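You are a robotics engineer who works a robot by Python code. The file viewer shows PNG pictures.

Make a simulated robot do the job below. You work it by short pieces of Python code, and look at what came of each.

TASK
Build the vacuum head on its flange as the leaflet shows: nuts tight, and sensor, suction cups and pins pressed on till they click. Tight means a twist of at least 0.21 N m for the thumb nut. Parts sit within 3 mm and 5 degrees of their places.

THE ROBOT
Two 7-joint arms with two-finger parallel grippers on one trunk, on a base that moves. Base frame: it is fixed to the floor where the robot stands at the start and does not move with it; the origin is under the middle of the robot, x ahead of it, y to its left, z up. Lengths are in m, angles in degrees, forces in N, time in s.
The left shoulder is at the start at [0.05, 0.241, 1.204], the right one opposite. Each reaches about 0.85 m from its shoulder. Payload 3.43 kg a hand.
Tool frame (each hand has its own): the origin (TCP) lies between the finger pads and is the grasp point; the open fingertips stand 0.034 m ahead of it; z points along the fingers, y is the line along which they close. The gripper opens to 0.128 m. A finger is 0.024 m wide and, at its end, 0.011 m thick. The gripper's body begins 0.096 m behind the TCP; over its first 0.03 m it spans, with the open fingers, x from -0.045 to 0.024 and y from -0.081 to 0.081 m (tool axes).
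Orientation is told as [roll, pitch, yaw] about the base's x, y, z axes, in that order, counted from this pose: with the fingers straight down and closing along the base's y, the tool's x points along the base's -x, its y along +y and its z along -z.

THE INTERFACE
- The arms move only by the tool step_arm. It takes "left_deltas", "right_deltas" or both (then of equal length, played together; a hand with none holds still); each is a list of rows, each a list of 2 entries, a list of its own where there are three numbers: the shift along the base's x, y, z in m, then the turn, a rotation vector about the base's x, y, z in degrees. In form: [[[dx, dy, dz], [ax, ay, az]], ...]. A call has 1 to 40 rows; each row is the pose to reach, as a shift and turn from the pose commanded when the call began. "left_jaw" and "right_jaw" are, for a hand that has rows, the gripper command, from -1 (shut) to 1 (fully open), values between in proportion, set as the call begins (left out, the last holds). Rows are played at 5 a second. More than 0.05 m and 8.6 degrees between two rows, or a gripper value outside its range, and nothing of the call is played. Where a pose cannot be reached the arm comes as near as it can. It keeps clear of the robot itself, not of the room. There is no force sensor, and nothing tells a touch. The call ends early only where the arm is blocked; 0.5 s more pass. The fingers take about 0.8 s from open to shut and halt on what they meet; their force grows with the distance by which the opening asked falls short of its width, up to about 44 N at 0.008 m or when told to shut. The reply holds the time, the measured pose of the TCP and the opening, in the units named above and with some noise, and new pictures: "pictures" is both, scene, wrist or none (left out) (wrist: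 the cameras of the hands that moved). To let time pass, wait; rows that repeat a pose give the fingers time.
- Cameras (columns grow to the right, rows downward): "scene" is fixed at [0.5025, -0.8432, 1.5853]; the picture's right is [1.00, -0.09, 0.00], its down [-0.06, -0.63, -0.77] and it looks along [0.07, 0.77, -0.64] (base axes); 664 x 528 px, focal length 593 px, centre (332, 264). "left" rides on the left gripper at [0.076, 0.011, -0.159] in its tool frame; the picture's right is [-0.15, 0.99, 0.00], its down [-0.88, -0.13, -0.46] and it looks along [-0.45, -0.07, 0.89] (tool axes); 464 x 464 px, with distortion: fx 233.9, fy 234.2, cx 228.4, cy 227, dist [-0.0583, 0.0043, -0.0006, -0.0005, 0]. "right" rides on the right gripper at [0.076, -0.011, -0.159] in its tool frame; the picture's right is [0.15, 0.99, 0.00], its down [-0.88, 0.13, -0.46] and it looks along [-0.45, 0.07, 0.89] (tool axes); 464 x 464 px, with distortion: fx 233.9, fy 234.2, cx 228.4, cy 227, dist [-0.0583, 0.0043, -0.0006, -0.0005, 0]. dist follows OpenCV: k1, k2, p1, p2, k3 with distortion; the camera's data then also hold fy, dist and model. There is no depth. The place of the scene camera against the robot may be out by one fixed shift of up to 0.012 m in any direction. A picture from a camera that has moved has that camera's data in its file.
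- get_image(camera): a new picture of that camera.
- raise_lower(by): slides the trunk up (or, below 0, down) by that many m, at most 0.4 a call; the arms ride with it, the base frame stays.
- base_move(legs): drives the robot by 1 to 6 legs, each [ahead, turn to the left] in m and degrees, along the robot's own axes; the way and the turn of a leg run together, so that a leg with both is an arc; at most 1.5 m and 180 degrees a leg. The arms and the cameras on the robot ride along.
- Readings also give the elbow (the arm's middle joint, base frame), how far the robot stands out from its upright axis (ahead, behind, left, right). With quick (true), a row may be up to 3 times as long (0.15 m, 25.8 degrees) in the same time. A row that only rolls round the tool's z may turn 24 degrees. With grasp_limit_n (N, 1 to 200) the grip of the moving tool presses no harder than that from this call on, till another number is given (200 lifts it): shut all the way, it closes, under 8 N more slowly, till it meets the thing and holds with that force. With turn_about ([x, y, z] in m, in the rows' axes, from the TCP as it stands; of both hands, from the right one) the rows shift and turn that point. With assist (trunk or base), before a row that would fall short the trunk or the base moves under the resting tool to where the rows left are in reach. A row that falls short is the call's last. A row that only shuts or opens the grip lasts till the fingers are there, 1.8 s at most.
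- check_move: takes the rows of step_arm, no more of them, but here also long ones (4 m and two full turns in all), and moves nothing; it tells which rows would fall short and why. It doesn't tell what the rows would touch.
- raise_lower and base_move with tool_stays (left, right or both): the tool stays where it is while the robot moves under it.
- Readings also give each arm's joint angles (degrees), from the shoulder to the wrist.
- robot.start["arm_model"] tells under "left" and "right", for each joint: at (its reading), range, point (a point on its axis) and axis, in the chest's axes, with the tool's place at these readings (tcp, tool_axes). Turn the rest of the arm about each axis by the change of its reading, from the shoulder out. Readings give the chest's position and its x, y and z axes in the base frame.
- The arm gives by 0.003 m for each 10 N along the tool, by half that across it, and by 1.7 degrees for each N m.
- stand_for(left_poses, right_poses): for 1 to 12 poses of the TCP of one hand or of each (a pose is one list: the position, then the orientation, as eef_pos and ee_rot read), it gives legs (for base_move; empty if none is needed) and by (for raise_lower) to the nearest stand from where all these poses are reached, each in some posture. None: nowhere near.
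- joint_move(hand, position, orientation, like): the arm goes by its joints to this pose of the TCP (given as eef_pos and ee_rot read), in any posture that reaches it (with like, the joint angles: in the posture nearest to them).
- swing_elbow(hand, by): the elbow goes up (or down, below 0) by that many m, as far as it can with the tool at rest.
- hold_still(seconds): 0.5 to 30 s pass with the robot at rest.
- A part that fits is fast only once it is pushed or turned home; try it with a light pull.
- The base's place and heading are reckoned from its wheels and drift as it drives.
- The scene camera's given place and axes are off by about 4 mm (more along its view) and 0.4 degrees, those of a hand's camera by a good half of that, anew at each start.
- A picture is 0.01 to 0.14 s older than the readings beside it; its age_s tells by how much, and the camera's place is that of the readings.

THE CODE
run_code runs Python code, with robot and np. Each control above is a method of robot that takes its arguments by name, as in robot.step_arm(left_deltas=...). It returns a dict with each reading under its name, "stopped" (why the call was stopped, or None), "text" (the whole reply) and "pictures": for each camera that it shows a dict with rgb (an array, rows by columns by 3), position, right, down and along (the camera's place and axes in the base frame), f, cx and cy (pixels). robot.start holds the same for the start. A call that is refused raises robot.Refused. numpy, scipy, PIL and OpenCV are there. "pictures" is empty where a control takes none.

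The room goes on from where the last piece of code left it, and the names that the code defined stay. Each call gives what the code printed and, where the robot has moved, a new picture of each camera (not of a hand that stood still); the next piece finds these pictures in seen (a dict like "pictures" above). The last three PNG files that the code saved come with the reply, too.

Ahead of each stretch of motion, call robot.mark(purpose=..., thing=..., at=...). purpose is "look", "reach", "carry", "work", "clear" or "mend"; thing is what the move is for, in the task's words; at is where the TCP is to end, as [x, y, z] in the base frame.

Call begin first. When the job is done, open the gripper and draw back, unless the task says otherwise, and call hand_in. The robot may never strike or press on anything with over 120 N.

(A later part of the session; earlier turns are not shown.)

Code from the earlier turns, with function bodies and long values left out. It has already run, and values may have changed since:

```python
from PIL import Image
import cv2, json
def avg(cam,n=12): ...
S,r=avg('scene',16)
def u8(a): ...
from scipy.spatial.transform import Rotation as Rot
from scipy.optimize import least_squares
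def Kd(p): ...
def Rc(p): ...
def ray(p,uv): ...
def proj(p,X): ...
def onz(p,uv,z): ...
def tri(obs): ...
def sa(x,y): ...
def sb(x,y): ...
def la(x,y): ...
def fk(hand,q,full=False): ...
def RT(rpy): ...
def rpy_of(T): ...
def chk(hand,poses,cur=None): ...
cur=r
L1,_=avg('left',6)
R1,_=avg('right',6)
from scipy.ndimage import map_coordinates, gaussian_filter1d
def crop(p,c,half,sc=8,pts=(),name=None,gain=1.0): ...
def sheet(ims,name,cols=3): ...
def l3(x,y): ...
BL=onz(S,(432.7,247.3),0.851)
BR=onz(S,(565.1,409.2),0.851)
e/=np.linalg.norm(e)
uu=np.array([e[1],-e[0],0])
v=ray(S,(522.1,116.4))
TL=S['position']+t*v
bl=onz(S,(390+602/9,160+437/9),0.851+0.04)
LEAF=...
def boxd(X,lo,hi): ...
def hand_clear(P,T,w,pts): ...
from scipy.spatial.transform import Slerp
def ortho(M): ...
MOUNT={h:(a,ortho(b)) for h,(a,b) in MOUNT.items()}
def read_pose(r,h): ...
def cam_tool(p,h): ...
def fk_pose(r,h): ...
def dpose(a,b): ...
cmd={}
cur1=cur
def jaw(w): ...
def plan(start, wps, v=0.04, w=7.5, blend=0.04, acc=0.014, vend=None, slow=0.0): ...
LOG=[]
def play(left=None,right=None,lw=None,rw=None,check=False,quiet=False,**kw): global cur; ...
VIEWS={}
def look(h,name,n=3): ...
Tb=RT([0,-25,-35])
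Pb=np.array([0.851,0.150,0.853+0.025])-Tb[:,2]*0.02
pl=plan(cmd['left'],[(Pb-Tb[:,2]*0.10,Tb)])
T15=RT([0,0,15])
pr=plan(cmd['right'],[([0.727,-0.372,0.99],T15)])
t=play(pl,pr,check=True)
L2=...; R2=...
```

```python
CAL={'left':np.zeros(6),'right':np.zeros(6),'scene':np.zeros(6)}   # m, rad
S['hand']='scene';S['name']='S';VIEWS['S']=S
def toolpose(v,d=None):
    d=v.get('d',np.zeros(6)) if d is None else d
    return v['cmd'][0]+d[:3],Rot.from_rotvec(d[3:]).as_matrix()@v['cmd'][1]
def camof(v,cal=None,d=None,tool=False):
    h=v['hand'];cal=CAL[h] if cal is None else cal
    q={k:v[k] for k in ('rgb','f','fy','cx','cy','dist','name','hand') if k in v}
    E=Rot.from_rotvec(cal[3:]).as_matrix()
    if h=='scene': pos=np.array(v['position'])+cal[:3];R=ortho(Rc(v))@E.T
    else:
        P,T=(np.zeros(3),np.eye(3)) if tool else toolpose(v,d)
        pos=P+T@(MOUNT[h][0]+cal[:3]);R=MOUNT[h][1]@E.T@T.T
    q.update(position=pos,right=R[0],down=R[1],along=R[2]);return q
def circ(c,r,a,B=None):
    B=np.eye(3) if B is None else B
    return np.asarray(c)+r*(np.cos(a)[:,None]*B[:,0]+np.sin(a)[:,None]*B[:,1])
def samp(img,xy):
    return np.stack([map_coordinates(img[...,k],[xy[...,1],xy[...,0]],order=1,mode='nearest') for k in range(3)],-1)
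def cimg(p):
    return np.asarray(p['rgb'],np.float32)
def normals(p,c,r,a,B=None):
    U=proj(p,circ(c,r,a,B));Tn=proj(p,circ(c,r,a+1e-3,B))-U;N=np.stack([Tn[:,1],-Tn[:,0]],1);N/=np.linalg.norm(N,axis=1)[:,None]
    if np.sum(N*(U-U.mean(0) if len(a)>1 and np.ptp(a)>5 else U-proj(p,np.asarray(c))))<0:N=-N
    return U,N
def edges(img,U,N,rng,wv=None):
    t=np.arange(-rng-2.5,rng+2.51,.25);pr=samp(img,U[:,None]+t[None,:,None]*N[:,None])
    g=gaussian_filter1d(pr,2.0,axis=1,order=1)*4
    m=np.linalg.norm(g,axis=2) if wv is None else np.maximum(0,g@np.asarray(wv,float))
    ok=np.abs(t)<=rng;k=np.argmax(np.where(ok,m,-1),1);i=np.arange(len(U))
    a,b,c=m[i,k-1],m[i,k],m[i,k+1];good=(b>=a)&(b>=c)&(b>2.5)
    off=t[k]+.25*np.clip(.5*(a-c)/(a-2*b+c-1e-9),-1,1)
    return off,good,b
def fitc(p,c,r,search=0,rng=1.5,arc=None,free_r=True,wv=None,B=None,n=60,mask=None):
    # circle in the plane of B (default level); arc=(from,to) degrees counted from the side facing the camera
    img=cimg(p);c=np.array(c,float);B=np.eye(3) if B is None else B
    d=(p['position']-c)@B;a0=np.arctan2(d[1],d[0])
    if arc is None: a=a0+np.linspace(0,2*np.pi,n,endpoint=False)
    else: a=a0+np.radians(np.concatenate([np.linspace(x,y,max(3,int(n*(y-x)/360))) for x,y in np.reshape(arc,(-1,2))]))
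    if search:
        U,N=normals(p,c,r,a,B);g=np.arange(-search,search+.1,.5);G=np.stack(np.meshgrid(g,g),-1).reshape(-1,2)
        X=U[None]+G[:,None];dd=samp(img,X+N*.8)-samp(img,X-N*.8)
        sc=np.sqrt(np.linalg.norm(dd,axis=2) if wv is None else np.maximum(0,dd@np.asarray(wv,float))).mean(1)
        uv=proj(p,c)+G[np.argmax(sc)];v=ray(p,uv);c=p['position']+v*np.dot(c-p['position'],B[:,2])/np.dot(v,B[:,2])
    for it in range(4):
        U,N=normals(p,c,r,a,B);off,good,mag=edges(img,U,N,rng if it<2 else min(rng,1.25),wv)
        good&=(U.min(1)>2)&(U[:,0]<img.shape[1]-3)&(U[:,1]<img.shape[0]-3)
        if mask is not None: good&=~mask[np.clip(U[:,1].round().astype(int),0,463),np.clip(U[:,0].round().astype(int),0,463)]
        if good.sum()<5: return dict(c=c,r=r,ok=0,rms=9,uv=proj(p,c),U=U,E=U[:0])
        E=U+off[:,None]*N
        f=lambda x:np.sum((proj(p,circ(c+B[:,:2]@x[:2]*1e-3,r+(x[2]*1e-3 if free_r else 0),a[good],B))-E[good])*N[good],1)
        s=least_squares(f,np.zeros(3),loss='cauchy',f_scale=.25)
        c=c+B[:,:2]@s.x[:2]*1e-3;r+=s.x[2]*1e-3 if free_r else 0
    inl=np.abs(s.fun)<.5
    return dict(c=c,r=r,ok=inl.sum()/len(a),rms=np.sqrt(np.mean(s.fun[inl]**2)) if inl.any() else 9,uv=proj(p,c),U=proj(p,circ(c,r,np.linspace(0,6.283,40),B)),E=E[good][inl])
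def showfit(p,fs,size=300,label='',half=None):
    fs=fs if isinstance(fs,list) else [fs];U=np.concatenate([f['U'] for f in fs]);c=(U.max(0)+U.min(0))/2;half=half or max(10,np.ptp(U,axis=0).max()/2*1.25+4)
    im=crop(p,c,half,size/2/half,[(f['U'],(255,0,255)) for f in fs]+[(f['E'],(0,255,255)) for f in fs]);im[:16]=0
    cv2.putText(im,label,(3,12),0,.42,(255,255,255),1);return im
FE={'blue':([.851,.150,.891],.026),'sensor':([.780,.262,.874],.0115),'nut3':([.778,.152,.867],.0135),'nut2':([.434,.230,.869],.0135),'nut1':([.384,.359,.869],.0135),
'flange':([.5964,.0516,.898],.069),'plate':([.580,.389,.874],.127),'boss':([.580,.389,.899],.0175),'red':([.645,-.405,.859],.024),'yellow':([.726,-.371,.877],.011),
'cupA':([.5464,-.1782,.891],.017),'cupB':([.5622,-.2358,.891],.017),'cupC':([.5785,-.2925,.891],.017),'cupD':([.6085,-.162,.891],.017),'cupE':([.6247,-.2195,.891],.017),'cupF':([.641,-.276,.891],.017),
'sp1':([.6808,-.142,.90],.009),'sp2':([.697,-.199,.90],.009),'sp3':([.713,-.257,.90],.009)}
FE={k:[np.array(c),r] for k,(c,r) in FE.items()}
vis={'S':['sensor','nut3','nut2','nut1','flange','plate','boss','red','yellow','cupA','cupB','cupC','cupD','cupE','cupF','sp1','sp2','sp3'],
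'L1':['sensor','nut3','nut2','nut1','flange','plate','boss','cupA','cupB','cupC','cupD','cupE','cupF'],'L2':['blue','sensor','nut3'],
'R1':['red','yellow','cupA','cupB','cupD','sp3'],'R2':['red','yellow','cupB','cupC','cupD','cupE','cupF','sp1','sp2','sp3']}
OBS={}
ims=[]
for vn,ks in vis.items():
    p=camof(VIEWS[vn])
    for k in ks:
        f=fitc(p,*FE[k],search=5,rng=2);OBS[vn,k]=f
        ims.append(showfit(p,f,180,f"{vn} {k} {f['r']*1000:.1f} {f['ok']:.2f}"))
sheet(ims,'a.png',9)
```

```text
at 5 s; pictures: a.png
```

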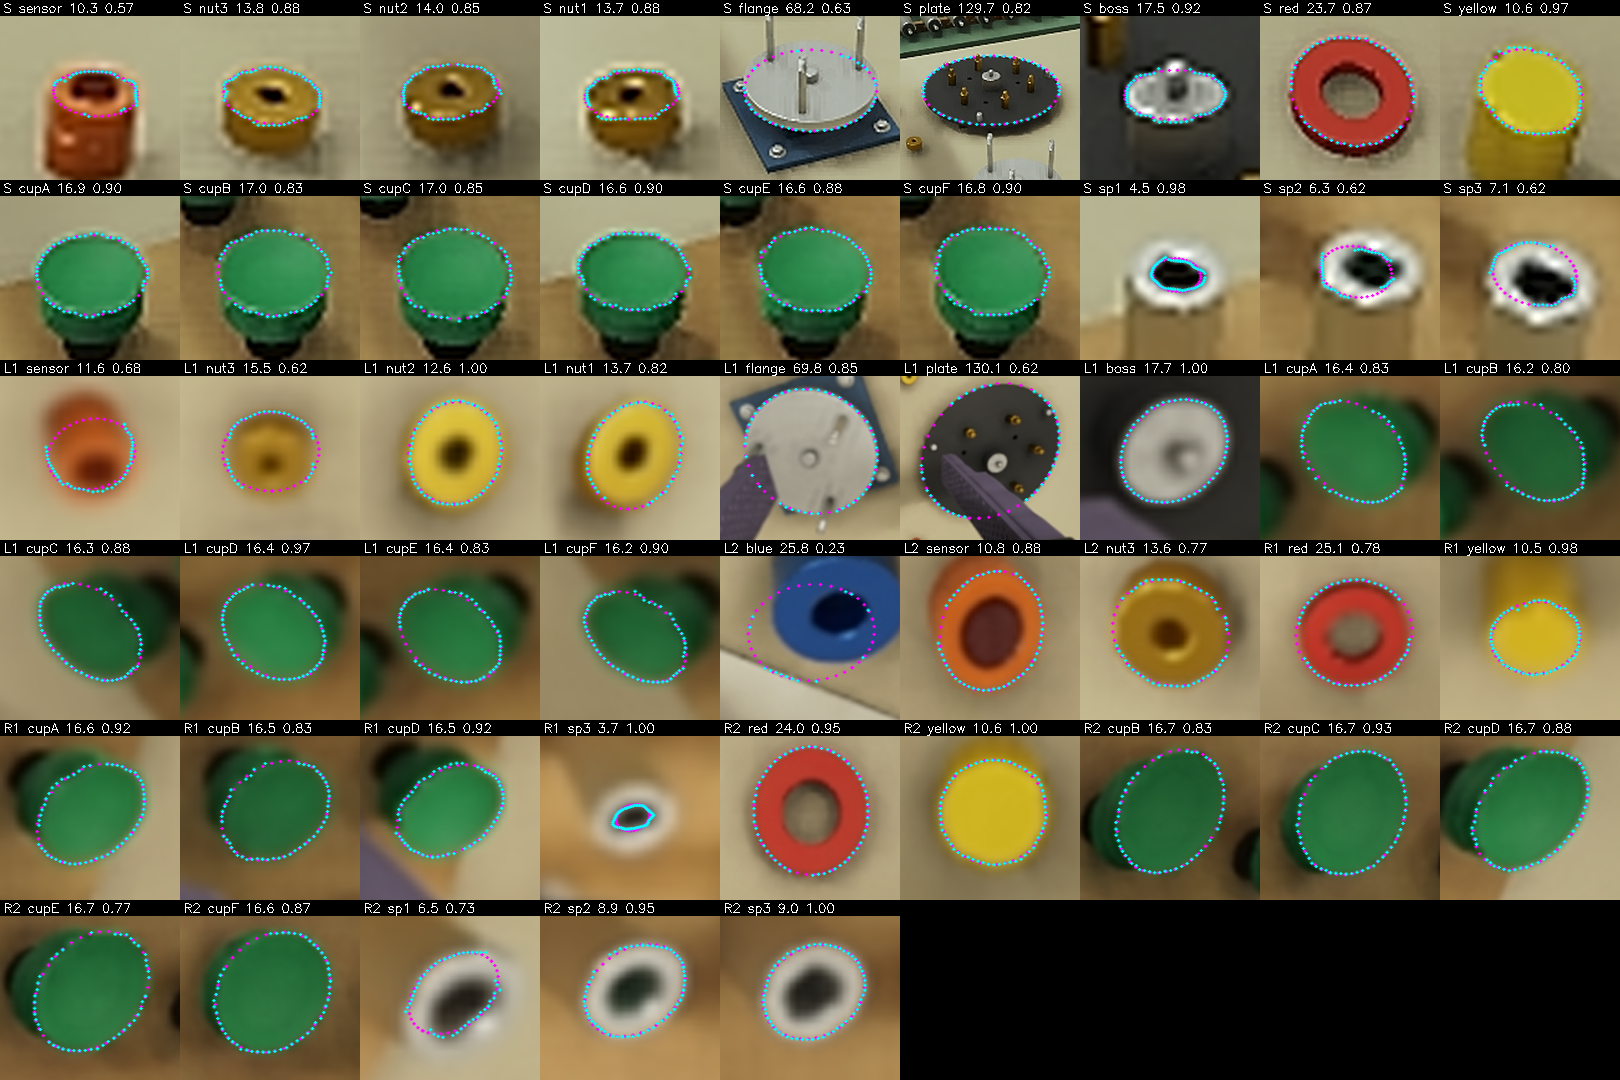

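```python
ims=[]
def refit(vn,k,uv=None,show=True,**kw):
    p=camof(VIEWS[vn]);c,r=FE[k]
    if uv is not None: c=onz(p,uv,c[2])
    f=fitc(p,c,r,**kw);OBS[vn,k]=f
    if show: ims.append(showfit(p,f,200,f"{vn} {k} {f['r']*1000:.1f} {f['ok']:.2f}"))
    return f
DK=np.array([-1,-1,-1])/1.73
for vn,k in [('S','sp1'),('S','sp2'),('S','sp3'),('R1','sp3'),('R2','sp1'),('R2','sp2'),('R2','sp3')]: refit(vn,k,search=5,wv=np.array([0,-.3,-1.]))
refit('L2','blue',uv=(62+695/4,702/4),search=3,rng=2)
refit('S','flange',uv=(290+455/9,195+430/9),search=2,wv=np.array([0,-.3,-1.]))
refit('S','blue',uv=(390+602/9,160+437/9),arc=(170,350),free_r=False)
refit('S','sensor',uv=(390+200/9,160+268/9),arc=(80,280),free_r=False)
del OBS['L1','nut3'],OBS['L1','sensor']
refit('R1','red',search=4,arc=(70,290),rng=2)
FE['bolt1']=[np.array([.555,-.02,.861]),.008];FE['bolt2']=[np.array([.524,.091,.861]),.008];FE['bolt3']=[np.array([.667,.01,.861]),.008];FE['bolt4']=[np.array([.636,.122,.861]),.008]
for vn,k,uv in [('S','bolt1',(290+292/9,195+780/9)),('S','bolt3',(290+805/9,195+660/9)),('L1','bolt2',l3(597,487)),('R1','bolt1',l3(1339,686)),('R1','bolt3',l3(1276,825)),('L2','bolt4',(25,45)),('L2','bolt3',(28,150))]:
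    refit(vn,k,uv=uv,search=2,wv=DK)
sheet(ims,'a.png',7)
TYPE=lambda k:k.rstrip('0123456789ABCDEF')
def BA(verbose=True,spx=0.2,sd=0.0004,sr=0.06,extra=None):
    ks=sorted({k for _,k in OBS});vs=sorted({v for v,_ in OBS if v!='S' and VIEWS[v]['hand']!='scene'});ty=sorted({TYPE(k) for k in ks})
    x0=np.r_[CAL['left'],CAL['right'],CAL['scene'],np.zeros(6),np.concatenate([VIEWS[v].get('d',np.zeros(6)) for v in vs]),np.concatenate([FE[k][0][:2] for k in ks]),[np.mean([FE[k][0][2] for k in ks if TYPE(k)==t]) for t in ty]]
    def un(x):
        cal=dict(left=x[:6],right=x[6:12],scene=x[12:18]);o=24;D={v:x[o+6*i:o+6*i+6] for i,v in enumerate(vs)};o+=6*len(vs)
        Z=dict(zip(ty,x[o+2*len(ks):]));X={k:np.r_[x[o+2*i:o+2*i+2],Z[TYPE(k)]] for i,k in enumerate(ks)};return cal,dict(left=x[18:21],right=x[21:24]),D,X
    byv={v:[k for vv,k in OBS if vv==v] for v in {v for v,_ in OBS}}
    def res(x,det=False):
        cal,off,D,X=un(x);R=[];out={}
        for v,kk in byv.items():
            p=camof(VIEWS[v],cal[VIEWS[v]['hand']],D.get(v));e=proj(p,np.array([X[k] for k in kk]))-np.array([OBS[v,k]['uv'] for k in kk])
            out.update({(v,k):q for k,q in zip(kk,e)});e=e/np.array([OBS[v,k].get('s',spx) for k in kk])[:,None];R.append((e/(1+(e/3)**2)**.25).ravel())
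        if det: return out
        for h in ('left','right'):
            R+=[cal[h][:3]/.0015,cal[h][3:]/np.radians(.2),(off[h]-OFF(h))/.0005]
        R+=[cal['scene'][:3]/.008,cal['scene'][3:]/np.radians(.4)]
        for v in vs: R+=[(D[v][:3]-off[VIEWS[v]['hand']])/(sd*VIEWS[v].get('loose',1)),D[v][3:]/np.radians(sr*VIEWS[v].get('loose',1))]
        if extra: R.append(extra(cal,D,X))
        return np.concatenate(R)
    s=least_squares(res,x0,x_scale=1e-3,diff_step=None);cal,off,D,X=un(s.x);CAL.update(cal)
    for v in vs: VIEWS[v]['d']=D[v]
    for k in ks: FE[k][0]=X[k]
    C=np.sqrt(np.diag(np.linalg.pinv(s.jac.T@s.jac)));OFFS.update(off)
    if verbose:
        for i,h in enumerate(('left','right','scene')): print(h,np.round(cal[h][:3]*1000,2),np.round(np.degrees(cal[h][3:]),2),'+-',np.round(C[6*i:6*i+3]*1000,1))
        print('off',{h:np.round(o*1000,2) for h,o in off.items()})
        for v in vs: print(v,np.round(D[v][:3]*1000,2),np.round(np.degrees(D[v][3:]),2))
        e=res(s.x,True);print('rms',np.sqrt(np.mean(np.array(list(e.values()))**2)),{k:np.round(q,1) for k,q in e.items() if np.abs(q).max()>.5})
    return X
OFFS={}
def OFF(h):
    e=[read_pose(r,h)[0]-c[0] for hh,c,r in LOG if hh==h and not r.get('contact')]+[v['ct'][0]-v['cmd'][0] for v in VIEWS.values() if v['hand']==h and not v.get('contact')]+[VIEWS[h[0].upper()+'1']['rd'][0]-VIEWS[h[0].upper()+'1']['cmd'][0]]
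    return np.mean(e,0)
import functools
X=BA()
for k in X: print(k,X[k])
```

```text
left [ 0.43 -0.34 -0.59] [ 0.2  -0.01 -0.01] +- [1.2 1.2 1.2]
right [-1.37  0.01  0.84] [-0.13 -0.1   0.09] +- [1.2 1.2 1.2]
scene [-6.09 -3.33  0.63] [-0.07 -0.26  0.16] +- [2.6 2.2 2.8]
off {'left': array([ 0.88, -0.42,  0.3 ]), 'right': array([0.53, 0.23, 0.45])}
L1 [ 0.8  -0.42  0.27] [-0.02  0.   -0.  ]
L2 [ 0.88 -0.47  0.38] [-0. -0.  0.]
R1 [0.41 0.31 0.38] [ 0.01 -0.01  0.03]
R2 [0.75 0.18 0.45] [ 0.01  0.   -0.04]
rms 0.06022208770971343 {}
blue [0.8492 0.1602 0.8861]
bolt1 [ 0.5542 -0.0216  0.8622]
bolt2 [0.5227 0.0879 0.8622]
bolt3 [0.6656 0.0095 0.8622]
bolt4 [0.6346 0.1203 0.8622]
boss [0.5775 0.3843 0.9017]
cupA [ 0.5453 -0.1825  0.8924]
cupB [ 0.5613 -0.2399  0.8924]
cupC [ 0.5775 -0.2973  0.8924]
cupD [ 0.6074 -0.165   0.8924]
cupE [ 0.6236 -0.2224  0.8924]
cupF [ 0.6398 -0.2799  0.8924]
flange [0.5936 0.048  0.8984]
nut1 [0.3811 0.3578 0.8676]
nut2 [0.4319 0.2271 0.8676]
nut3 [0.7757 0.1521 0.8676]
plate [0.5773 0.3837 0.876 ]
red [ 0.6442 -0.4059  0.8607]
sensor [0.7774 0.2603 0.8713]
sp1 [ 0.679  -0.1457  0.9054]
sp2 [ 0.695  -0.2028  0.9054]
sp3 [ 0.7111 -0.2601  0.9054]
yellow [ 0.7252 -0.3712  0.8796]
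at 5 s; pictures: a.png
```

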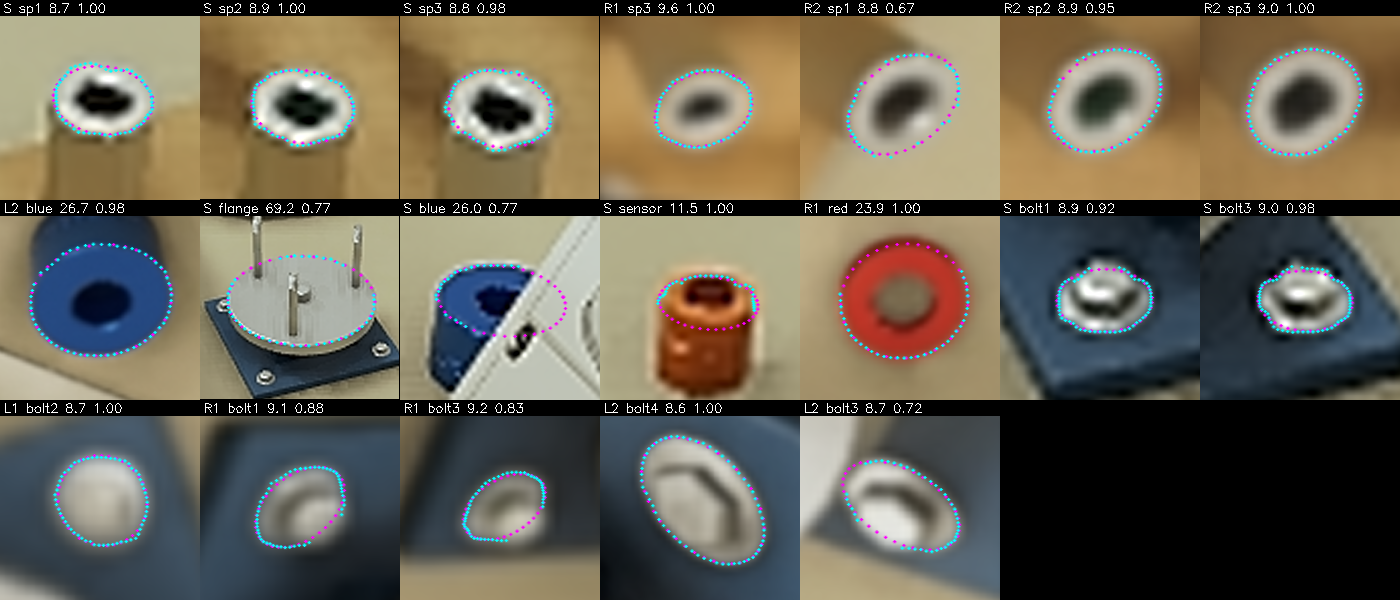

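```python
ims=[]
FE['blue'][1]=.027;FE['sensor'][1]=.011
refit('L2','blue');print(OBS['L2','blue']['r']);refit('S','blue',arc=(170,350),free_r=False);refit('S','sensor',arc=(80,280),free_r=False);refit('L2','sensor')
X=BA(False);print(X['blue'],X['sensor'])
def fitz(p,c,r,z0,arc=(-70,70),span=.006,wv=None,B=None):
    # height at which a circle of known radius and centre best matches edges
    img=cimg(p);c=np.array(c,float);d=p['position']-c;a=np.arctan2(d[1],d[0])+np.radians(np.linspace(*arc,30));zs=z0+np.arange(-span,span,.0001);sc=[]
    for z in zs:
        U,N=normals(p,np.r_[c[:2],z],r,a);dd=samp(img,U+N*.6)-samp(img,U-N*.6);sc.append((np.linalg.norm(dd,axis=1) if wv is None else dd@np.asarray(wv,float)).mean())
    return round(zs[np.argmax(gaussian_filter1d(sc,2))],4)
for vn,k,r in [('L2','blue',.027),('S','yellow',.0105),('R1','yellow',.0105),('S','red',.024),('S','sensor',.011),('L2','sensor',.011),('S','nut3',.014),('S','nut2',.014),('L2','nut3',.014)]:
    print(vn,k,fitz(camof(VIEWS[vn]),FE[k][0],r,.853))
p=camof(S)
for k in ('sp1','sp2','sp3'): print(k,fitz(p,FE[k][0],.009,.857),fitz(camof(R2),FE[k][0],.009,.857))
print('flange low',fitz(p,FE['flange'][0],.07,.886),'plate low',fitz(p,FE['plate'][0],.13,.868,span=.005))
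for vn in ('L1','L2','R1','R2'):
    v=VIEWS[vn];p=camof(v,tool=True);w=v['w']/2
    for sgn in (-1,1):
        pts=np.array([[x,sgn*y,z] for x in (.012,-.012) for y in (w,w+.011) for z in (.034,)]+[[.012,sgn*w,z] for z in np.linspace(.03,-.03,13)])
        U=proj(p,pts);ims.append(crop(v,U[0]+[0,12],25,7,[(U,(255,255,0))],gain=1.4))
sheet(ims,'a.png',4)
```

```text
0.027471259961319387
[0.8496 0.1599 0.8855] [0.7774 0.2604 0.8715]
L2 blue 0.8516
S yellow 0.8535
R1 yellow 0.8534
S red 0.8533
S sensor 0.8519
L2 sensor 0.851
S nut3 0.8569
S nut2 0.8584
L2 nut3 0.8585
sp1 0.8615 0.8616
sp2 0.8621 0.8614
sp3 0.8615 0.8606
flange low 0.8879 plate low 0.8694
at 5 s; pictures: a.png
```

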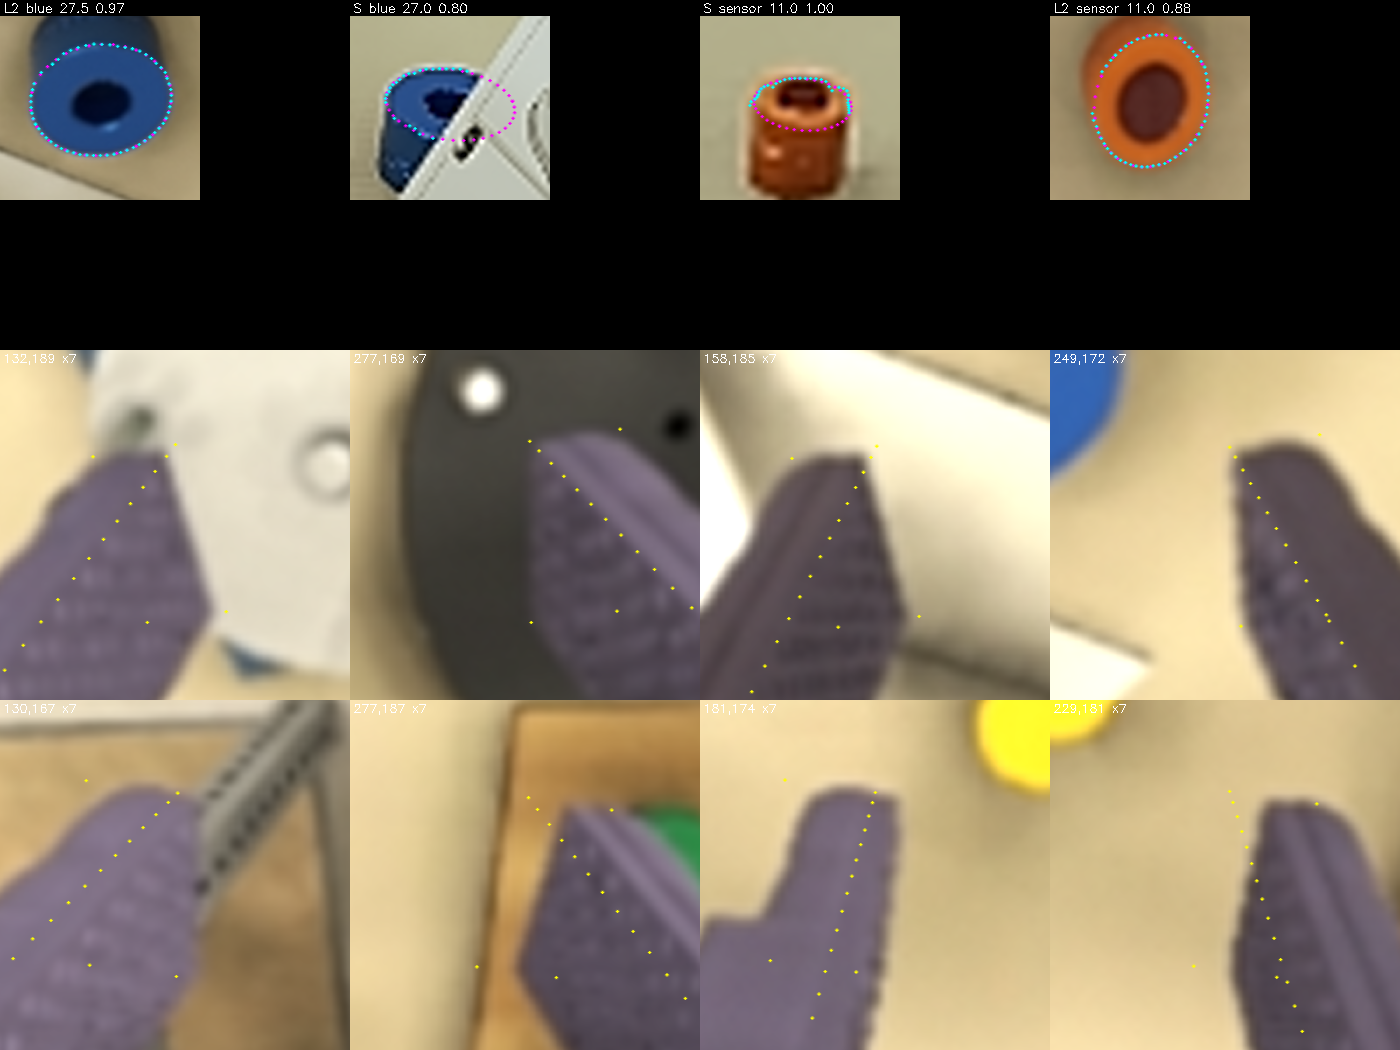

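```python
FING=[]
for vn,sg,o,near,far in [('L1',-1,(132,189),(166,105),(212,258)),('L1',1,(277,169),(181,92),(178,262)),('L2',-1,(158,185),(164,104),(205,265)),('L2',1,(249,172),(180,102),(192,268)),
 ('R1',-1,(130,167),(200,98),(195,272)),('R1',1,(277,187),(217,106),(166,268)),('R2',-1,(181,174),(198,97),None),('R2',1,(229,181),(217,100),(182,268))]:
    for sx,q in ((1,near),(-1,far)):
        if q: FING.append((vn,sg,sx,np.array(o)+(np.array(q)+.5)/7-.5))
def fingres(cal,D,X,det=False):
    R=[]
    for vn,sg,sx,uv in FING:
        v=VIEWS[vn];p=camof(v,cal[v['hand']],tool=True)
        R.append(proj(p,np.array([sx*.0113,sg*(v['w']/2+.0008),.034]))-uv)
    if det: return np.round(R,1)
    return np.ravel(R)/.6
del OBS['S','sensor']
X=BA(extra=fingres);print(fingres(CAL,0,0,True).T)
for k in X: print(k,X[k])
for vn,k,r in [('L2','blue',.0275),('S','yellow',.0105),('R1','yellow',.0105),('S','red',.024),('L2','sensor',.011),('L2','nut3',.014)]:
    print(vn,k,fitz(camof(VIEWS[vn]),FE[k][0],r,.853))
```

```text
left [ 0.13  0.48 -0.25] [0.19 0.01 0.03] +- [0.5 0.4 0.6]
right [-2.07 -3.72  2.09] [-0.13 -0.07  0.09] +- [0.5 0.4 0.6]
scene [-4.86 -8.84  1.38] [-0.04 -0.19  0.16] +- [1.8 1.4 2.5]
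off {'left': array([ 1.11, -0.69,  0.25]), 'right': array([0.3 , 0.51, 0.49])}
L1 [ 0.94 -0.84  0.28] [-0.04  0.01  0.01]
L2 [ 1.32 -0.75  0.26] [-0.   -0.01  0.01]
R1 [0.01 0.6  0.56] [0.03 0.01 0.04]
R2 [0.55 0.65 0.39] [ 0.01 -0.   -0.05]
rms 0.05957010453167049 {}
[[-0.3  0.  -0.1  0.6  0.1  0.   0.  -0.2 -0.2  0.2 -0.3 -0.2 -0.  -0.1 -0.2]
 [-0.6  0.   0.4  0.6 -0.3 -0.3 -0.1  0.3  0.2  0.2  0.1 -0.3  0.3 -0.  -0.4]]
blue [0.8519 0.1592 0.8834]
bolt1 [ 0.5549 -0.0232  0.86  ]
bolt2 [0.5232 0.0879 0.86  ]
bolt3 [0.6666 0.0079 0.86  ]
bolt4 [0.6353 0.1195 0.86  ]
boss [0.5785 0.3856 0.8992]
cupA [ 0.5461 -0.1842  0.8896]
cupB [ 0.5621 -0.242   0.8896]
cupC [ 0.5784 -0.2996  0.8896]
cupD [ 0.6085 -0.1667  0.8896]
cupE [ 0.6248 -0.2244  0.8896]
cupF [ 0.641  -0.2822  0.8896]
flange [0.5946 0.0477 0.8956]
nut1 [0.3811 0.359  0.8652]
nut2 [0.432  0.2277 0.8652]
nut3 [0.7775 0.1514 0.8652]
plate [0.5782 0.385  0.8734]
red [ 0.6454 -0.4088  0.8578]
sensor [  58.0989   -3.955  -178.2967]
sp1 [ 0.6805 -0.1471  0.9025]
sp2 [ 0.6966 -0.2045  0.9025]
sp3 [ 0.7128 -0.2622  0.9025]
yellow [ 0.7269 -0.374   0.8767]
L2 blue 0.8498
S yellow 0.8504
R1 yellow 0.8503
S red 0.8501
L2 sensor 0.847
L2 nut3 0.8558
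at 5 s; pictures: none, as the robot has not moved
```

```python
ZT=0.850
FE['sensor'][0]=onz(camof(L2),OBS['L2','sensor']['uv'],0.8715);print(FE['sensor'])
def C(h,P): return np.array(P,float)-OFFS[h]
def hold(h): return [cmd[h]]
Pb=np.r_[FE['blue'][0][:2],ZT+.021]-Tb[:,2]*.025
robot.mark(purpose="reach",thing="blue body",at=list(Pb))
play(left=plan(cmd['left'],[(C('left',Pb),Tb)],v=.03,vend=.008,slow=.015))
L3=look('left','L3')
p=camof(L3);f=fitc(p,*FE['blue'],search=3);print(f['c'],f['r'],f['ok'])
if f['ok']>.5 and np.linalg.norm(f['c']-FE['blue'][0])<.003:
    OBS['L3','blue']=f
    play(left=hold('left'),lw=0,grasp_limit_n=30)
    L4=look('left','L4');L4['contact']=1;cur['contact']=1
    p4=camof(L4);f4=fitc(p4,*FE['blue'],search=3);print(f4['c'],f4['r'],f4['ok'])
    sheet([showfit(p,f,600),showfit(p4,f4,600)],'a.png')
```

```text
[array([0.7785, 0.2606, 0.8715]), 0.011]
t=6.8 left n=7 cmd [0.8422 0.166  0.8934] [  0. -25. -35.] err [ 1.14 -0.26 -1.31  0.06  0.08  0.  ] fk [-1.5 -0.7 -2.2] w 0.0801 q [80.6, 14.5, -90.9, 46.2, 90.0, -56.8, -10.5] chest 1.202
[0.8538 0.1547 0.8834] 0.027670139959492353 0.21666666666666667
at 7 s; pictures: scene, left
```

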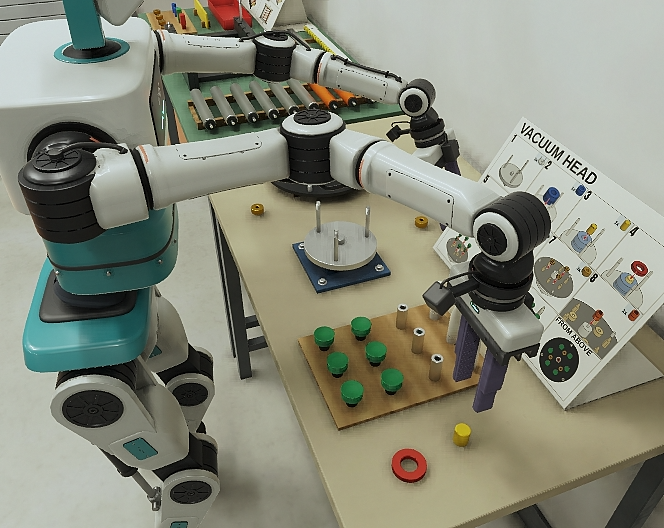

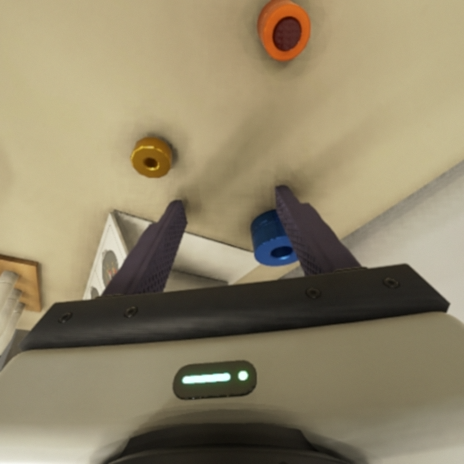

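```python
p=camof(L3)
print('pred',{k:proj(p,FE[k][0]) for k in ('blue','nut3','sensor')})
print(onz(p,(281,252),.8834),onz(p,(152,162),.8652))
S2,_=avg('scene',3);S2['hand']='scene'
crop(L3,(240,200),110,6,name='a.png');sheet([crop(S2,(450,190),70,5),crop(S,(450,190),70,5)],'b.png')
print(cur['text'])
```

```text
pred {'blue': array([230.2013, 221.0061]), 'nut3': array([149.0857, 160.0073]), 'sensor': array([282.6579,  30.7452])}
[0.926  0.1614 0.8834] [0.7799 0.1514 0.8652]
time: 6.8
left_eef_pos: [0.8433, 0.1657, 0.8921]
left_ee_rot: [0.0, -24.9, -35.0]
left_gripper_width: 0.0801
left_joint angles: [80.6, 14.5, -90.9, 46.2, 90.0, -56.8, -10.5]
left_elbow: [0.485, 0.3321, 1.1526]
right_eef_pos: [0.7292, -0.3705, 0.9894]
right_ee_rot: [0.0, 0.0, 14.8]
right_gripper_width: 0.0421
right_joint angles: [89.7, -15.5, 85.2, 75.7, 91.4, 94.6, 110.9]
right_elbow: [0.5373, -0.1409, 1.2027]
left joints allow a turn about the tool's z of: [160.0, -180.0]
trunk travel left (down, up): [-0.375, 0.026]
robot x, y, heading: [0.167, 0.0032, 5.9]
stands out: [0.741, 0.28, 0.361, 0.495]
chest position: [0.1662, 0.0012, 1.202]
chest axes: [[0.9947, 0.1028, -0.0001], [-0.1028, 0.9947, 0.0], [0.0001, 0.0, 1.0]]
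at 7 s; pictures: a.png, b.png
```

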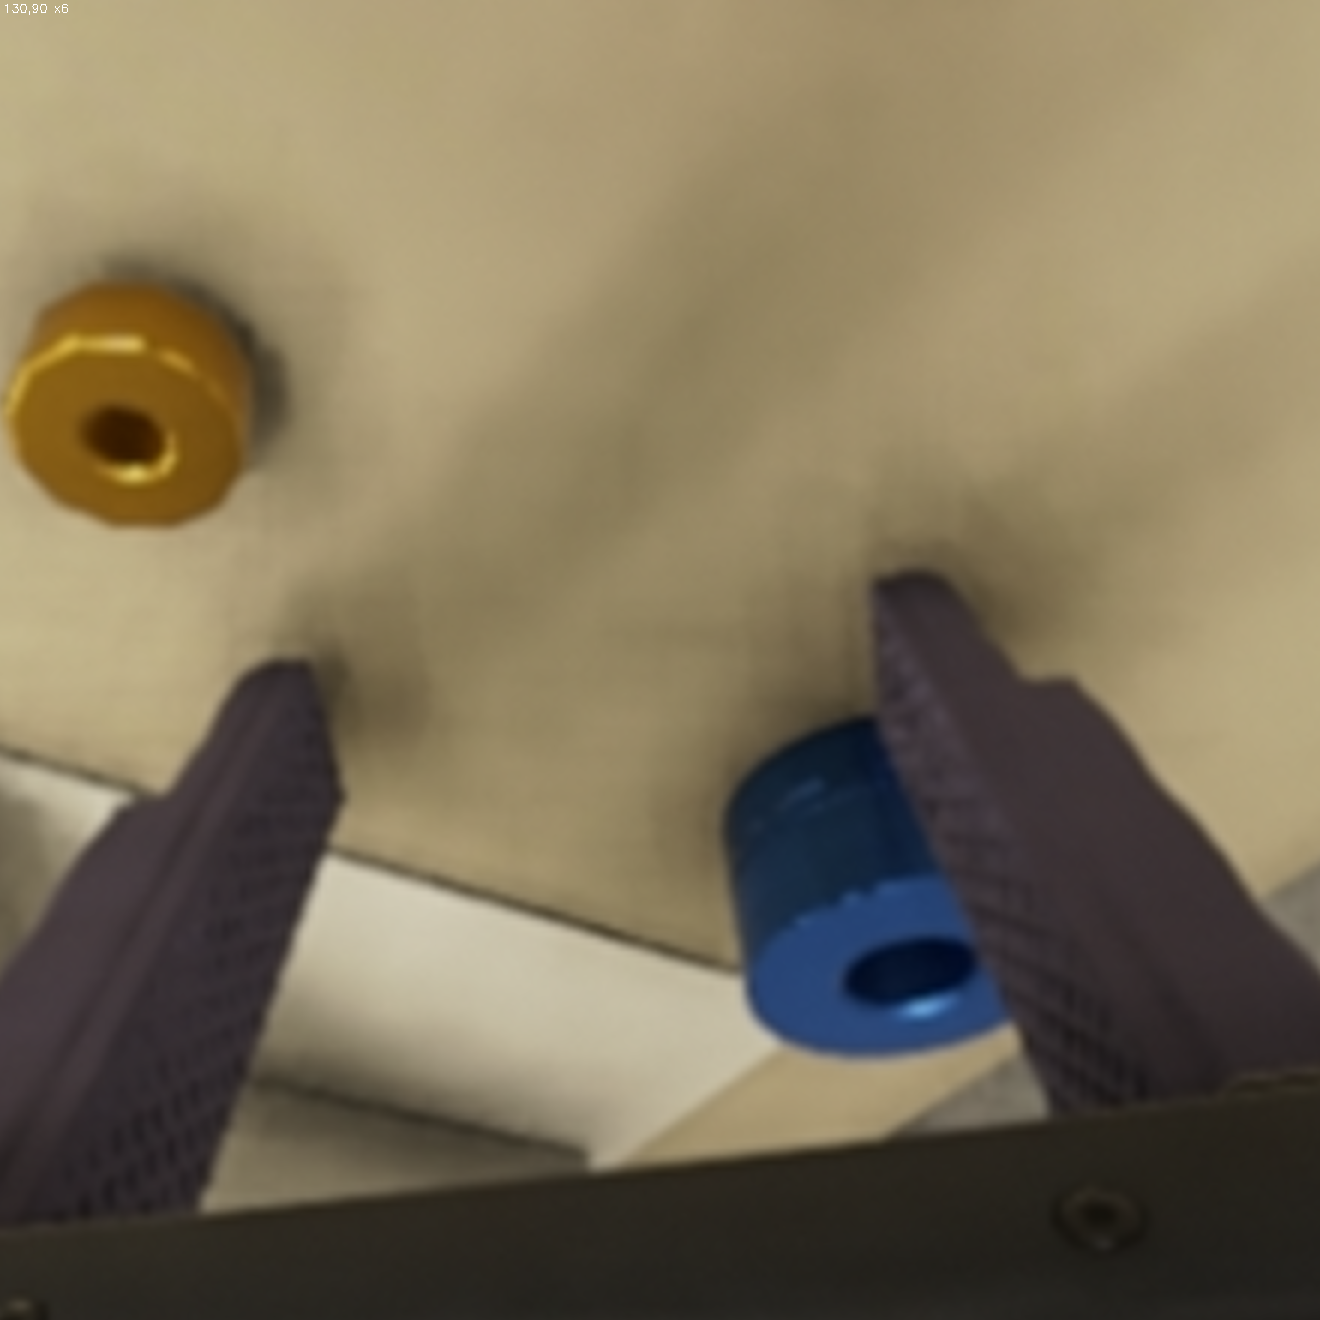

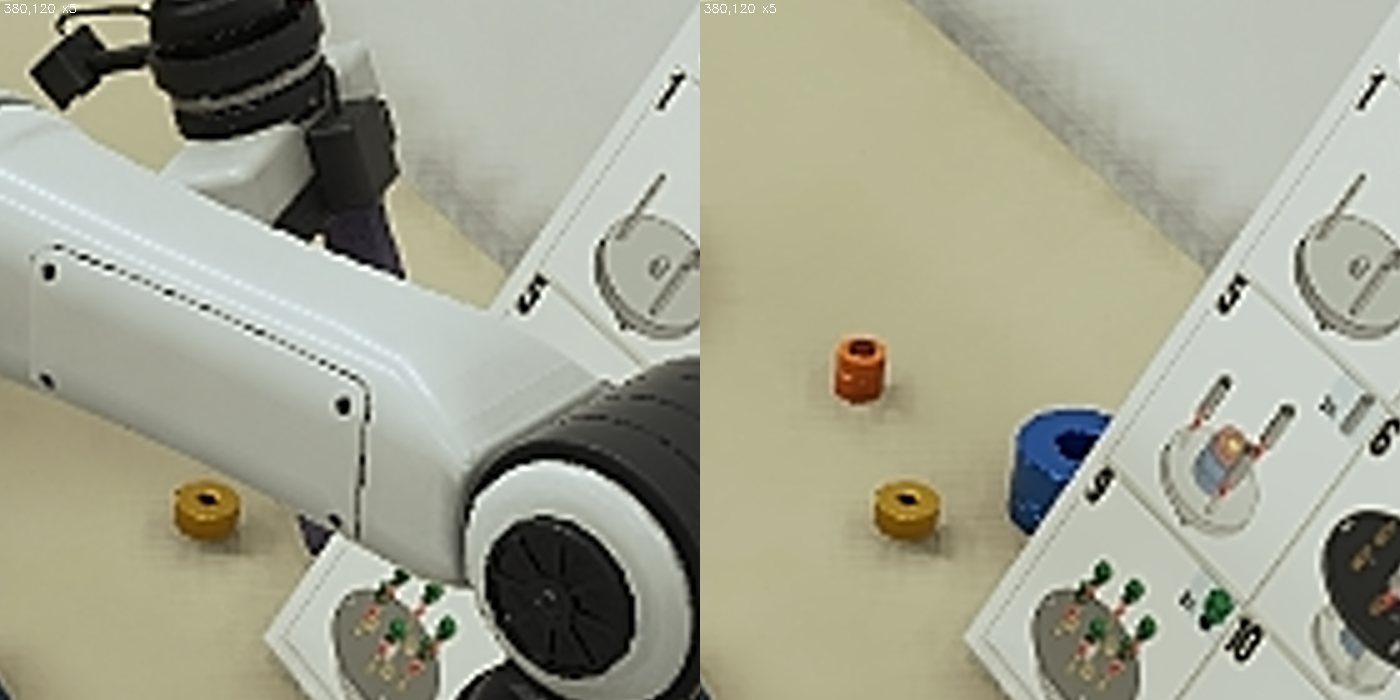

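```python
ims=[]
refit('L3','nut3',search=4);refit('L3','sensor',search=5)
OBS.pop(('L3','blue'),None)
X=BA(extra=fingres)
p=camof(L3)
def fmask(v,grow=1.5):
    p=camof(v,tool=True);m=np.zeros((464,464),np.uint8);w=v['w']/2
    for sg in (-1,1):
        for z0,z1,t in ((.034,0,.012),(0,-.1,.022)):
            U=proj(p,np.array([[x,sg*(w+y),z] for x in (-.012,.012) for y in (0.0008,t) for z in (z0,z1)]))
            cv2.fillConvexPoly(m,cv2.convexHull((U*16).astype(np.int32)),1,shift=4)
    k=int(round(grow))
    return (cv2.dilate(m,np.ones((2*k+1,2*k+1),np.uint8)) if k else m)>0
for z in (.882,.884,.886):
    f=fitc(p,onz(p,(281,251),z),.0275,search=3,mask=fmask(L3));print(f['c'],f['r'],f['ok'],fitz(p,f['c'],f['r'],.85,arc=(-80,-10)),fitz(p,f['c'],f['r'],.85,arc=(10,80)))
ims.append(showfit(p,f,400));sheet(ims,'a.png')
print(FE['blue'],FE['sensor'],FE['nut3'])
b2=f['c']
# leaflet in the calibrated frame
ps=camof(S);BL=onz(ps,(432.7,247.3),0.851);BR=onz(ps,(565.1,409.2),0.851);e=(BL-BR);e/=np.linalg.norm(e);uu=np.array([e[1],-e[0],0])
v=ray(ps,(522.1,116.4));TL=ps['position']+v*np.dot(BL-ps['position'],e)/np.dot(v,e)
p2=camof(L2);print(BL,onz(p2,(62+345/4,690/4),.851),'base corner',onz(p2,(62+805/4,863/4),.851),'strut',onz(p2,(62+675/4,962/4),.852),onz(p2,(62+510/4,912/4),.852),'L3 BL',onz(p,(113,210),.851))
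LEAF=np.array([BL+(TL-BL)*a+(BR-BL)*b for a in np.linspace(0,1,90) for b in np.linspace(0,.4,30)])
for yaw in (-15,-25,-35,-45):
    for tilt in (35,40,45,50):
        T=RT([0,-tilt,yaw]);P=np.array([b2[0],b2[1],.871])-T[:,2]*0.025;w=P-T[:,2]*.236
        print(yaw,tilt,{k:round(x*1000) for k,x in hand_clear(P,T,.075,LEAF).items()},'wrist dist',round(np.linalg.norm(w-[.19,.246,1.204]),3))
```

```text
left [1.35 0.4  0.04] [ 0.16 -0.33  0.07] +- [0.5 0.4 0.6]
right [-2.08 -3.67  2.17] [-0.14 -0.07  0.14] +- [0.5 0.4 0.6]
scene [-5.2  -8.78  1.15] [-0.03 -0.2   0.1 ] +- [1.8 1.4 2.5]
off {'left': array([ 0.51, -0.8 , -0.19]), 'right': array([0.44, 0.55, 0.49])}
L1 [ 0.37 -0.98 -0.11] [-0.05  0.01  0.01]
L2 [ 1.72 -1.12  0.3 ] [-0.01 -0.05 -0.02]
L3 [-0.6  -0.52 -0.72] [-0.01 -0.01  0.02]
R1 [0.14 0.71 0.57] [0.04 0.01 0.04]
R2 [0.79 0.63 0.39] [ 0.01 -0.   -0.05]
rms 0.05873936441001279 {}
[0.9276 0.1611 0.882 ] 0.029116404458274146 0.55 0.8462 0.8478
[0.9244 0.1626 0.884 ] 0.028639254296187404 0.55 0.8488 0.8504
[0.9213 0.1641 0.886 ] 0.028162085537959063 0.55 0.8513 0.853
[array([0.8526, 0.1587, 0.8838]), 0.027] [array([0.7768, 0.2603, 0.8797]), 0.011] [array([0.7783, 0.151 , 0.8656]), 0.0135]
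[0.7877 0.0733 0.851 ] [0.7882 0.0671 0.851 ] base corner [0.9712 0.1195 0.851 ] strut [0.9833 0.0353 0.852 ] [0.9028 0.0131 0.852 ] L3 BL [0.7874 0.069  0.851 ]
-15 35 {'f1': 122, 'f2': 31, 'body': 0, 'back': 18} wrist dist 0.6
-15 40 {'f1': 125, 'f2': 34, 'body': 6, 'back': 28} wrist dist 0.586
-15 45 {'f1': 128, 'f2': 36, 'body': 14, 'back': 38} wrist dist 0.574
-15 50 {'f1': 130, 'f2': 38, 'body': 21, 'back': 47} wrist dist 0.564
-25 35 {'f1': 130, 'f2': 42, 'body': 11, 'back': 30} wrist dist 0.608
-25 40 {'f1': 134, 'f2': 45, 'body': 20, 'back': 41} wrist dist 0.594
-25 45 {'f1': 137, 'f2': 47, 'body': 28, 'back': 51} wrist dist 0.583
-25 50 {'f1': 139, 'f2': 50, 'body': 36, 'back': 60} wrist dist 0.574
-35 35 {'f1': 137, 'f2': 52, 'body': 26, 'back': 43} wrist dist 0.62
-35 40 {'f1': 141, 'f2': 55, 'body': 35, 'back': 54} wrist dist 0.609
-35 45 {'f1': 144, 'f2': 57, 'body': 44, 'back': 65} wrist dist 0.599
-35 50 {'f1': 147, 'f2': 60, 'body': 53, 'back': 75} wrist dist 0.592
-45 35 {'f1': 142, 'f2': 61, 'body': 41, 'back': 56} wrist dist 0.637
-45 40 {'f1': 146, 'f2': 64, 'body': 51, 'back': 68} wrist dist 0.628
-45 45 {'f1': 149, 'f2': 66, 'body': 60, 'back': 79} wrist dist 0.621
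-45 50 {'f1': 152, 'f2': 68, 'body': 69, 'back': 90} wrist dist 0.616
at 7 s; pictures: a.png
```

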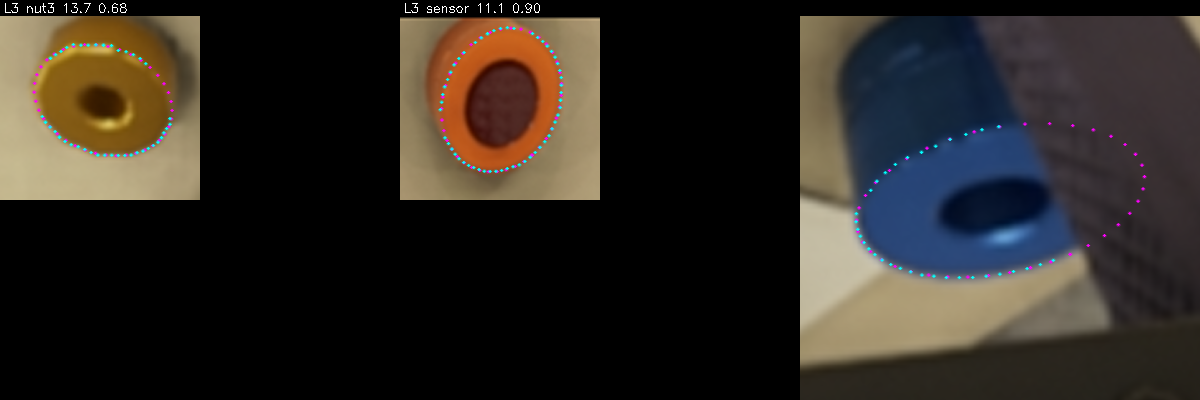

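```python
CH=np.array([.1662,.0015,1.204]);CA=Rot.from_euler('z',5.9,degrees=True).as_matrix()
def fkc(r,h):
    P,T=fk(h,r[h+'_joint angles']);return CH+CA@P,ortho(CA@T)
for r,cl,cr in [(cur1,L1['cmd'],R1['cmd']),(LOG[0][2],L2['cmd'],R2['cmd']),(cur,L3['cmd'],R2['cmd'])]:
    print(r['time'],r['chest position'],r['robot x, y, heading'],r['trunk travel left (down, up)'])
    for h,c in (('left',cl),('right',cr)): print('  ',h,'fkc',np.round(dpose(fkc(r,h),c),2),'read',np.round(dpose(read_pose(r,h),c),2))
for n in ('L1','L2','L3','R1','R2'): print(n,np.round(dpose(VIEWS[n]['ct'],VIEWS[n]['cmd']),2),VIEWS[n]['age_s'])
# what L3 says on its own
for vn in ('L2','L3'):
    p=camof(VIEWS[vn])
    for k,z in (('nut3',.8652),('sensor',.871)):
        f=fitc(p,onz(p,OBS[vn,k]['uv'],z),FE[k][1]);print(vn,k,f['c'],f['r'])
```

```text
2.2 [0.1657, 0.0015, 1.2042] [0.1668, 0.0032, 5.9] [-0.375, 0.026]
   left fkc [ 0.37  0.31 -0.42 -0.05 -0.07 -0.02] read [ 0.76 -0.87  0.07  0.02  0.03  0.01]
   right fkc [ 0.32  1.16 -0.17  0.04  0.06 -0.03] read [ 0.75 -0.02 -0.22 -0.05 -0.07  0.03]
5.1 [0.1681, 0.0017, 1.2062] [0.167, 0.0032, 5.9] [-0.375, 0.026]
   left fkc [ 1.52 -0.5  -1.02  0.12 -0.03 -0.06] read [ 2.24 -0.39  0.74  0.07 -0.05 -0.16]
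   right fkc [ 0.67  1.62 -2.4   0.06 -0.01 -0.12] read [ 2.   1.7  0.3 -0.   0.  -0.2]
6.8 [0.1662, 0.0012, 1.202] [0.167, 0.0032, 5.9] [-0.375, 0.026]
   left fkc [-1.43 -0.39 -0.11  0.13  0.02 -0.09] read [ 1.14 -0.26 -1.31  0.06  0.08  0.  ]
   right fkc [ 0.34  2.52  1.12  0.05  0.09 -0.14] read [ 2.2  1.5 -0.6 -0.   0.  -0.2]
L1 [-0.66  0.59  0.    0.02  0.06  0.01] 0.026
L2 [ 1.76 -0.8   0.01  0.08  0.07  0.  ] 0.034
L3 [-1.85 -0.91 -0.89  0.04  0.08  0.07] 0.024
R1 [-0.56 -1.13  0.17 -0.    0.03  0.  ] 0.03
R2 [-0.73  0.07  1.91  0.01  0.07 -0.2 ] 0.037
L2 nut3 [0.7783 0.1509 0.8652] 0.01377330616208958
L2 sensor [0.7795 0.26   0.871 ] 0.01098732336524728
L3 nut3 [0.7784 0.1507 0.8652] 0.013716047469130981
L3 sensor [0.7797 0.2608 0.871 ] 0.011051741915746632
at 7 s; pictures: none, as the robot has not moved
```

```python
def prior(v):
    e=[dpose(v[k],v['cmd']) for k in ('rd','ct','fk')];w=np.array([2,1,.7]);w0=0 if v.get('contact') else .7
    t=(sum(a*b[:3] for a,b in zip(w,e))+w0*OFFS[v['hand']]*1000)/(w.sum()+w0)
    return np.r_[t/1000,np.radians(np.mean([b[3:] for b in e],0))]
_look=look
def look(h,name,n=3,contact=False):
    v=_look(h,name,n);v['contact']=contact;v['d']=prior(v);return v
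def BA(verbose=True,spx=0.15,sd=0.0006,sr=0.05,views=None):
    O={k:f for k,f in OBS.items() if views is None or k[0] in views}
    ks=sorted({k for _,k in O});vs=sorted({v for v,_ in O if VIEWS[v]['hand']!='scene'});ty=sorted({TYPE(k) for k in ks})
    PR={v:prior(VIEWS[v]) for v in vs}
    x0=np.r_[CAL['left'],CAL['right'],CAL['scene'],np.concatenate([VIEWS[v].get('d',PR[v]) for v in vs]),np.concatenate([FE[k][0][:2] for k in ks]),[np.mean([FE[k][0][2] for k in ks if TYPE(k)==t]) for t in ty]]
    o=18+6*len(vs);ti=[ty.index(TYPE(k)) for k in ks];ki={k:i for i,k in enumerate(ks)};vi={v:i for i,v in enumerate(vs)}
    byv={v:[k for vv,k in O if vv==v] for v in sorted({v for v,_ in O})}
    UV={v:np.array([O[v,k]['uv'] for k in kk]) for v,kk in byv.items()};SG={v:np.array([O[v,k].get('s',spx) for k in kk])[:,None] for v,kk in byv.items()}
    hi=dict(left=0,right=6,scene=12);cache={}
    def un(x): return {h:x[i:i+6] for h,i in hi.items()},{v:x[18+6*i:24+6*i] for v,i in vi.items()},np.c_[x[o:o+2*len(ks)].reshape(-1,2),x[o+2*len(ks):][ti]]
    def res(x,det=False):
        cal,D,X=un(x);R=[];out={}
        for v,kk in byv.items():
            c=cal[VIEWS[v]['hand']];Xv=X[[ki[k] for k in kk]];key=c.tobytes()+(D[v].tobytes() if v in D else b'')+Xv.tobytes()
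            if key not in cache: cache[key]=proj(camof(VIEWS[v],c,D.get(v)),Xv)-UV[v]
            e=cache[key]
            if det: out.update({(v,k):q for k,q in zip(kk,e)})
            e=e/SG[v];R.append((e/(1+(e/3)**2)**.25).ravel())
        if det: return out
        for h in ('left','right'): R+=[cal[h][:3]/.002,cal[h][3:]/np.radians(.25)]
        R+=[cal['scene'][:3]/.008,cal['scene'][3:]/np.radians(.4),(x[o:]-x0[o:])/.02]
        for v in vs: R+=[(D[v][:3]-PR[v][:3])/sd,(D[v][3:]-PR[v][3:])/np.radians(sr)]
        key=x[:12].tobytes()
        if key not in cache: cache[key]=fingres(cal,0,0)
        R.append(cache[key]);R.append(np.array([(x[o+2*len(ks)+ty.index(t)]-z)/s for t,(z,s) in ZPRI.items() if t in ty]))
        return np.concatenate(R)
    s=least_squares(res,x0,x_scale=1e-3,max_nfev=12);cal,D,X=un(s.x);CAL.update(cal)
    for v in vs: VIEWS[v]['d']=D[v]
    for k in ks: FE[k][0]=X[ki[k]].copy()
    if verbose:
        for i,h in enumerate(('left','right','scene')): print(h,np.round(cal[h][:3]*1000,2),np.round(np.degrees(cal[h][3:]),2))
        for v in vs[-30:]: print(v,np.round(D[v][:3]*1000,1),'vs prior',np.round((D[v]-PR[v])[:3]*1000,1),end=' | ')
        e=res(s.x,True);print('\nrms',np.sqrt(np.mean(np.array(list(e.values()))**2)),{k:np.round(q,1) for k,q in e.items() if np.abs(q).max()>.4})
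    return {k:FE[k][0] for k in ks}
ZPRI={'sensor':(.871,.0015)}
for vn in ('S','L2'): OBS[vn,'blueold']=OBS.pop((vn,'blue'))
FE['blueold']=[FE['blue'][0].copy(),.0275];FE['blue']=[np.array([.924,.163,.884]),.028]
X=BA();print(X['sensor'],X['nut3'],X['flange'],X['blueold'])
Tb=RT([0,-45,-25]);hb=np.array([np.cos(np.radians(-25)),np.sin(np.radians(-25)),0])
Pb=np.r_[FE['blue'][0][:2],ZT+.021]-Tb[:,2]*.025
pl=plan(cmd['left'],[(C('left',Pb-hb*.058+[0,0,.014]),Tb)],v=.03,w=6)
t=play(left=pl+plan(pl[-1],[(C('left',Pb),Tb)]),check=True);print(t)
if t.startswith('every'):
    robot.mark(purpose="mend",thing="blue body (it stands farther back than first seen)",at=list(Pb))
    play(left=pl)
    L4=look('left','L4');p=camof(L4);f=fitc(p,*FE['blue'],search=5,mask=fmask(L4));print(f['c'],f['r'],f['ok'])
    sheet([showfit(p,f,600)],'a.png')
```

```text
left [ 1.06  0.43 -0.07] [ 0.18 -0.25  0.01]
right [-1.7  -4.21  2.37] [-0.23 -0.19  0.03]
scene [-4.58 -9.66  1.1 ] [ 0.02 -0.23  0.17]
L1 [ 0.4 -0.4  0.2] vs prior [ 0.1 -0.1  0.2] | L2 [ 2.2 -0.6  0.6] vs prior [ 0.1 -0.1  0.1] | L3 [-0.2 -0.5 -1.6] vs prior [-0.1  0.1 -0.4] | R1 [0.2 0.5 0.3] vs prior [-0.1  0.5  0.2] | R2 [1.2 0.8 0.4] vs prior [-0.  -0.3 -0.3] | 
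rms 0.047168808405768176 {}
[0.7798 0.2607 0.8713] [0.7784 0.1518 0.866 ] [0.5953 0.0484 0.8959] [0.8527 0.1595 0.8843]
every row is in reach
t=8.3 left n=6 cmd [0.8549 0.1958 0.9029] [ -0. -45. -25.] err [ 0.4   0.52 -0.46  0.21  0.12 -0.26] fk [-0.6  0.8 -0.7] w 0.0801 q [76.4, 29.6, -91.7, 67.4, 72.0, -33.6, 13.9] chest 1.202
[0.9242 0.1617 0.884 ] 0.027738312716160767 0.8166666666666667
at 8 s; pictures: scene, left, a.png
```

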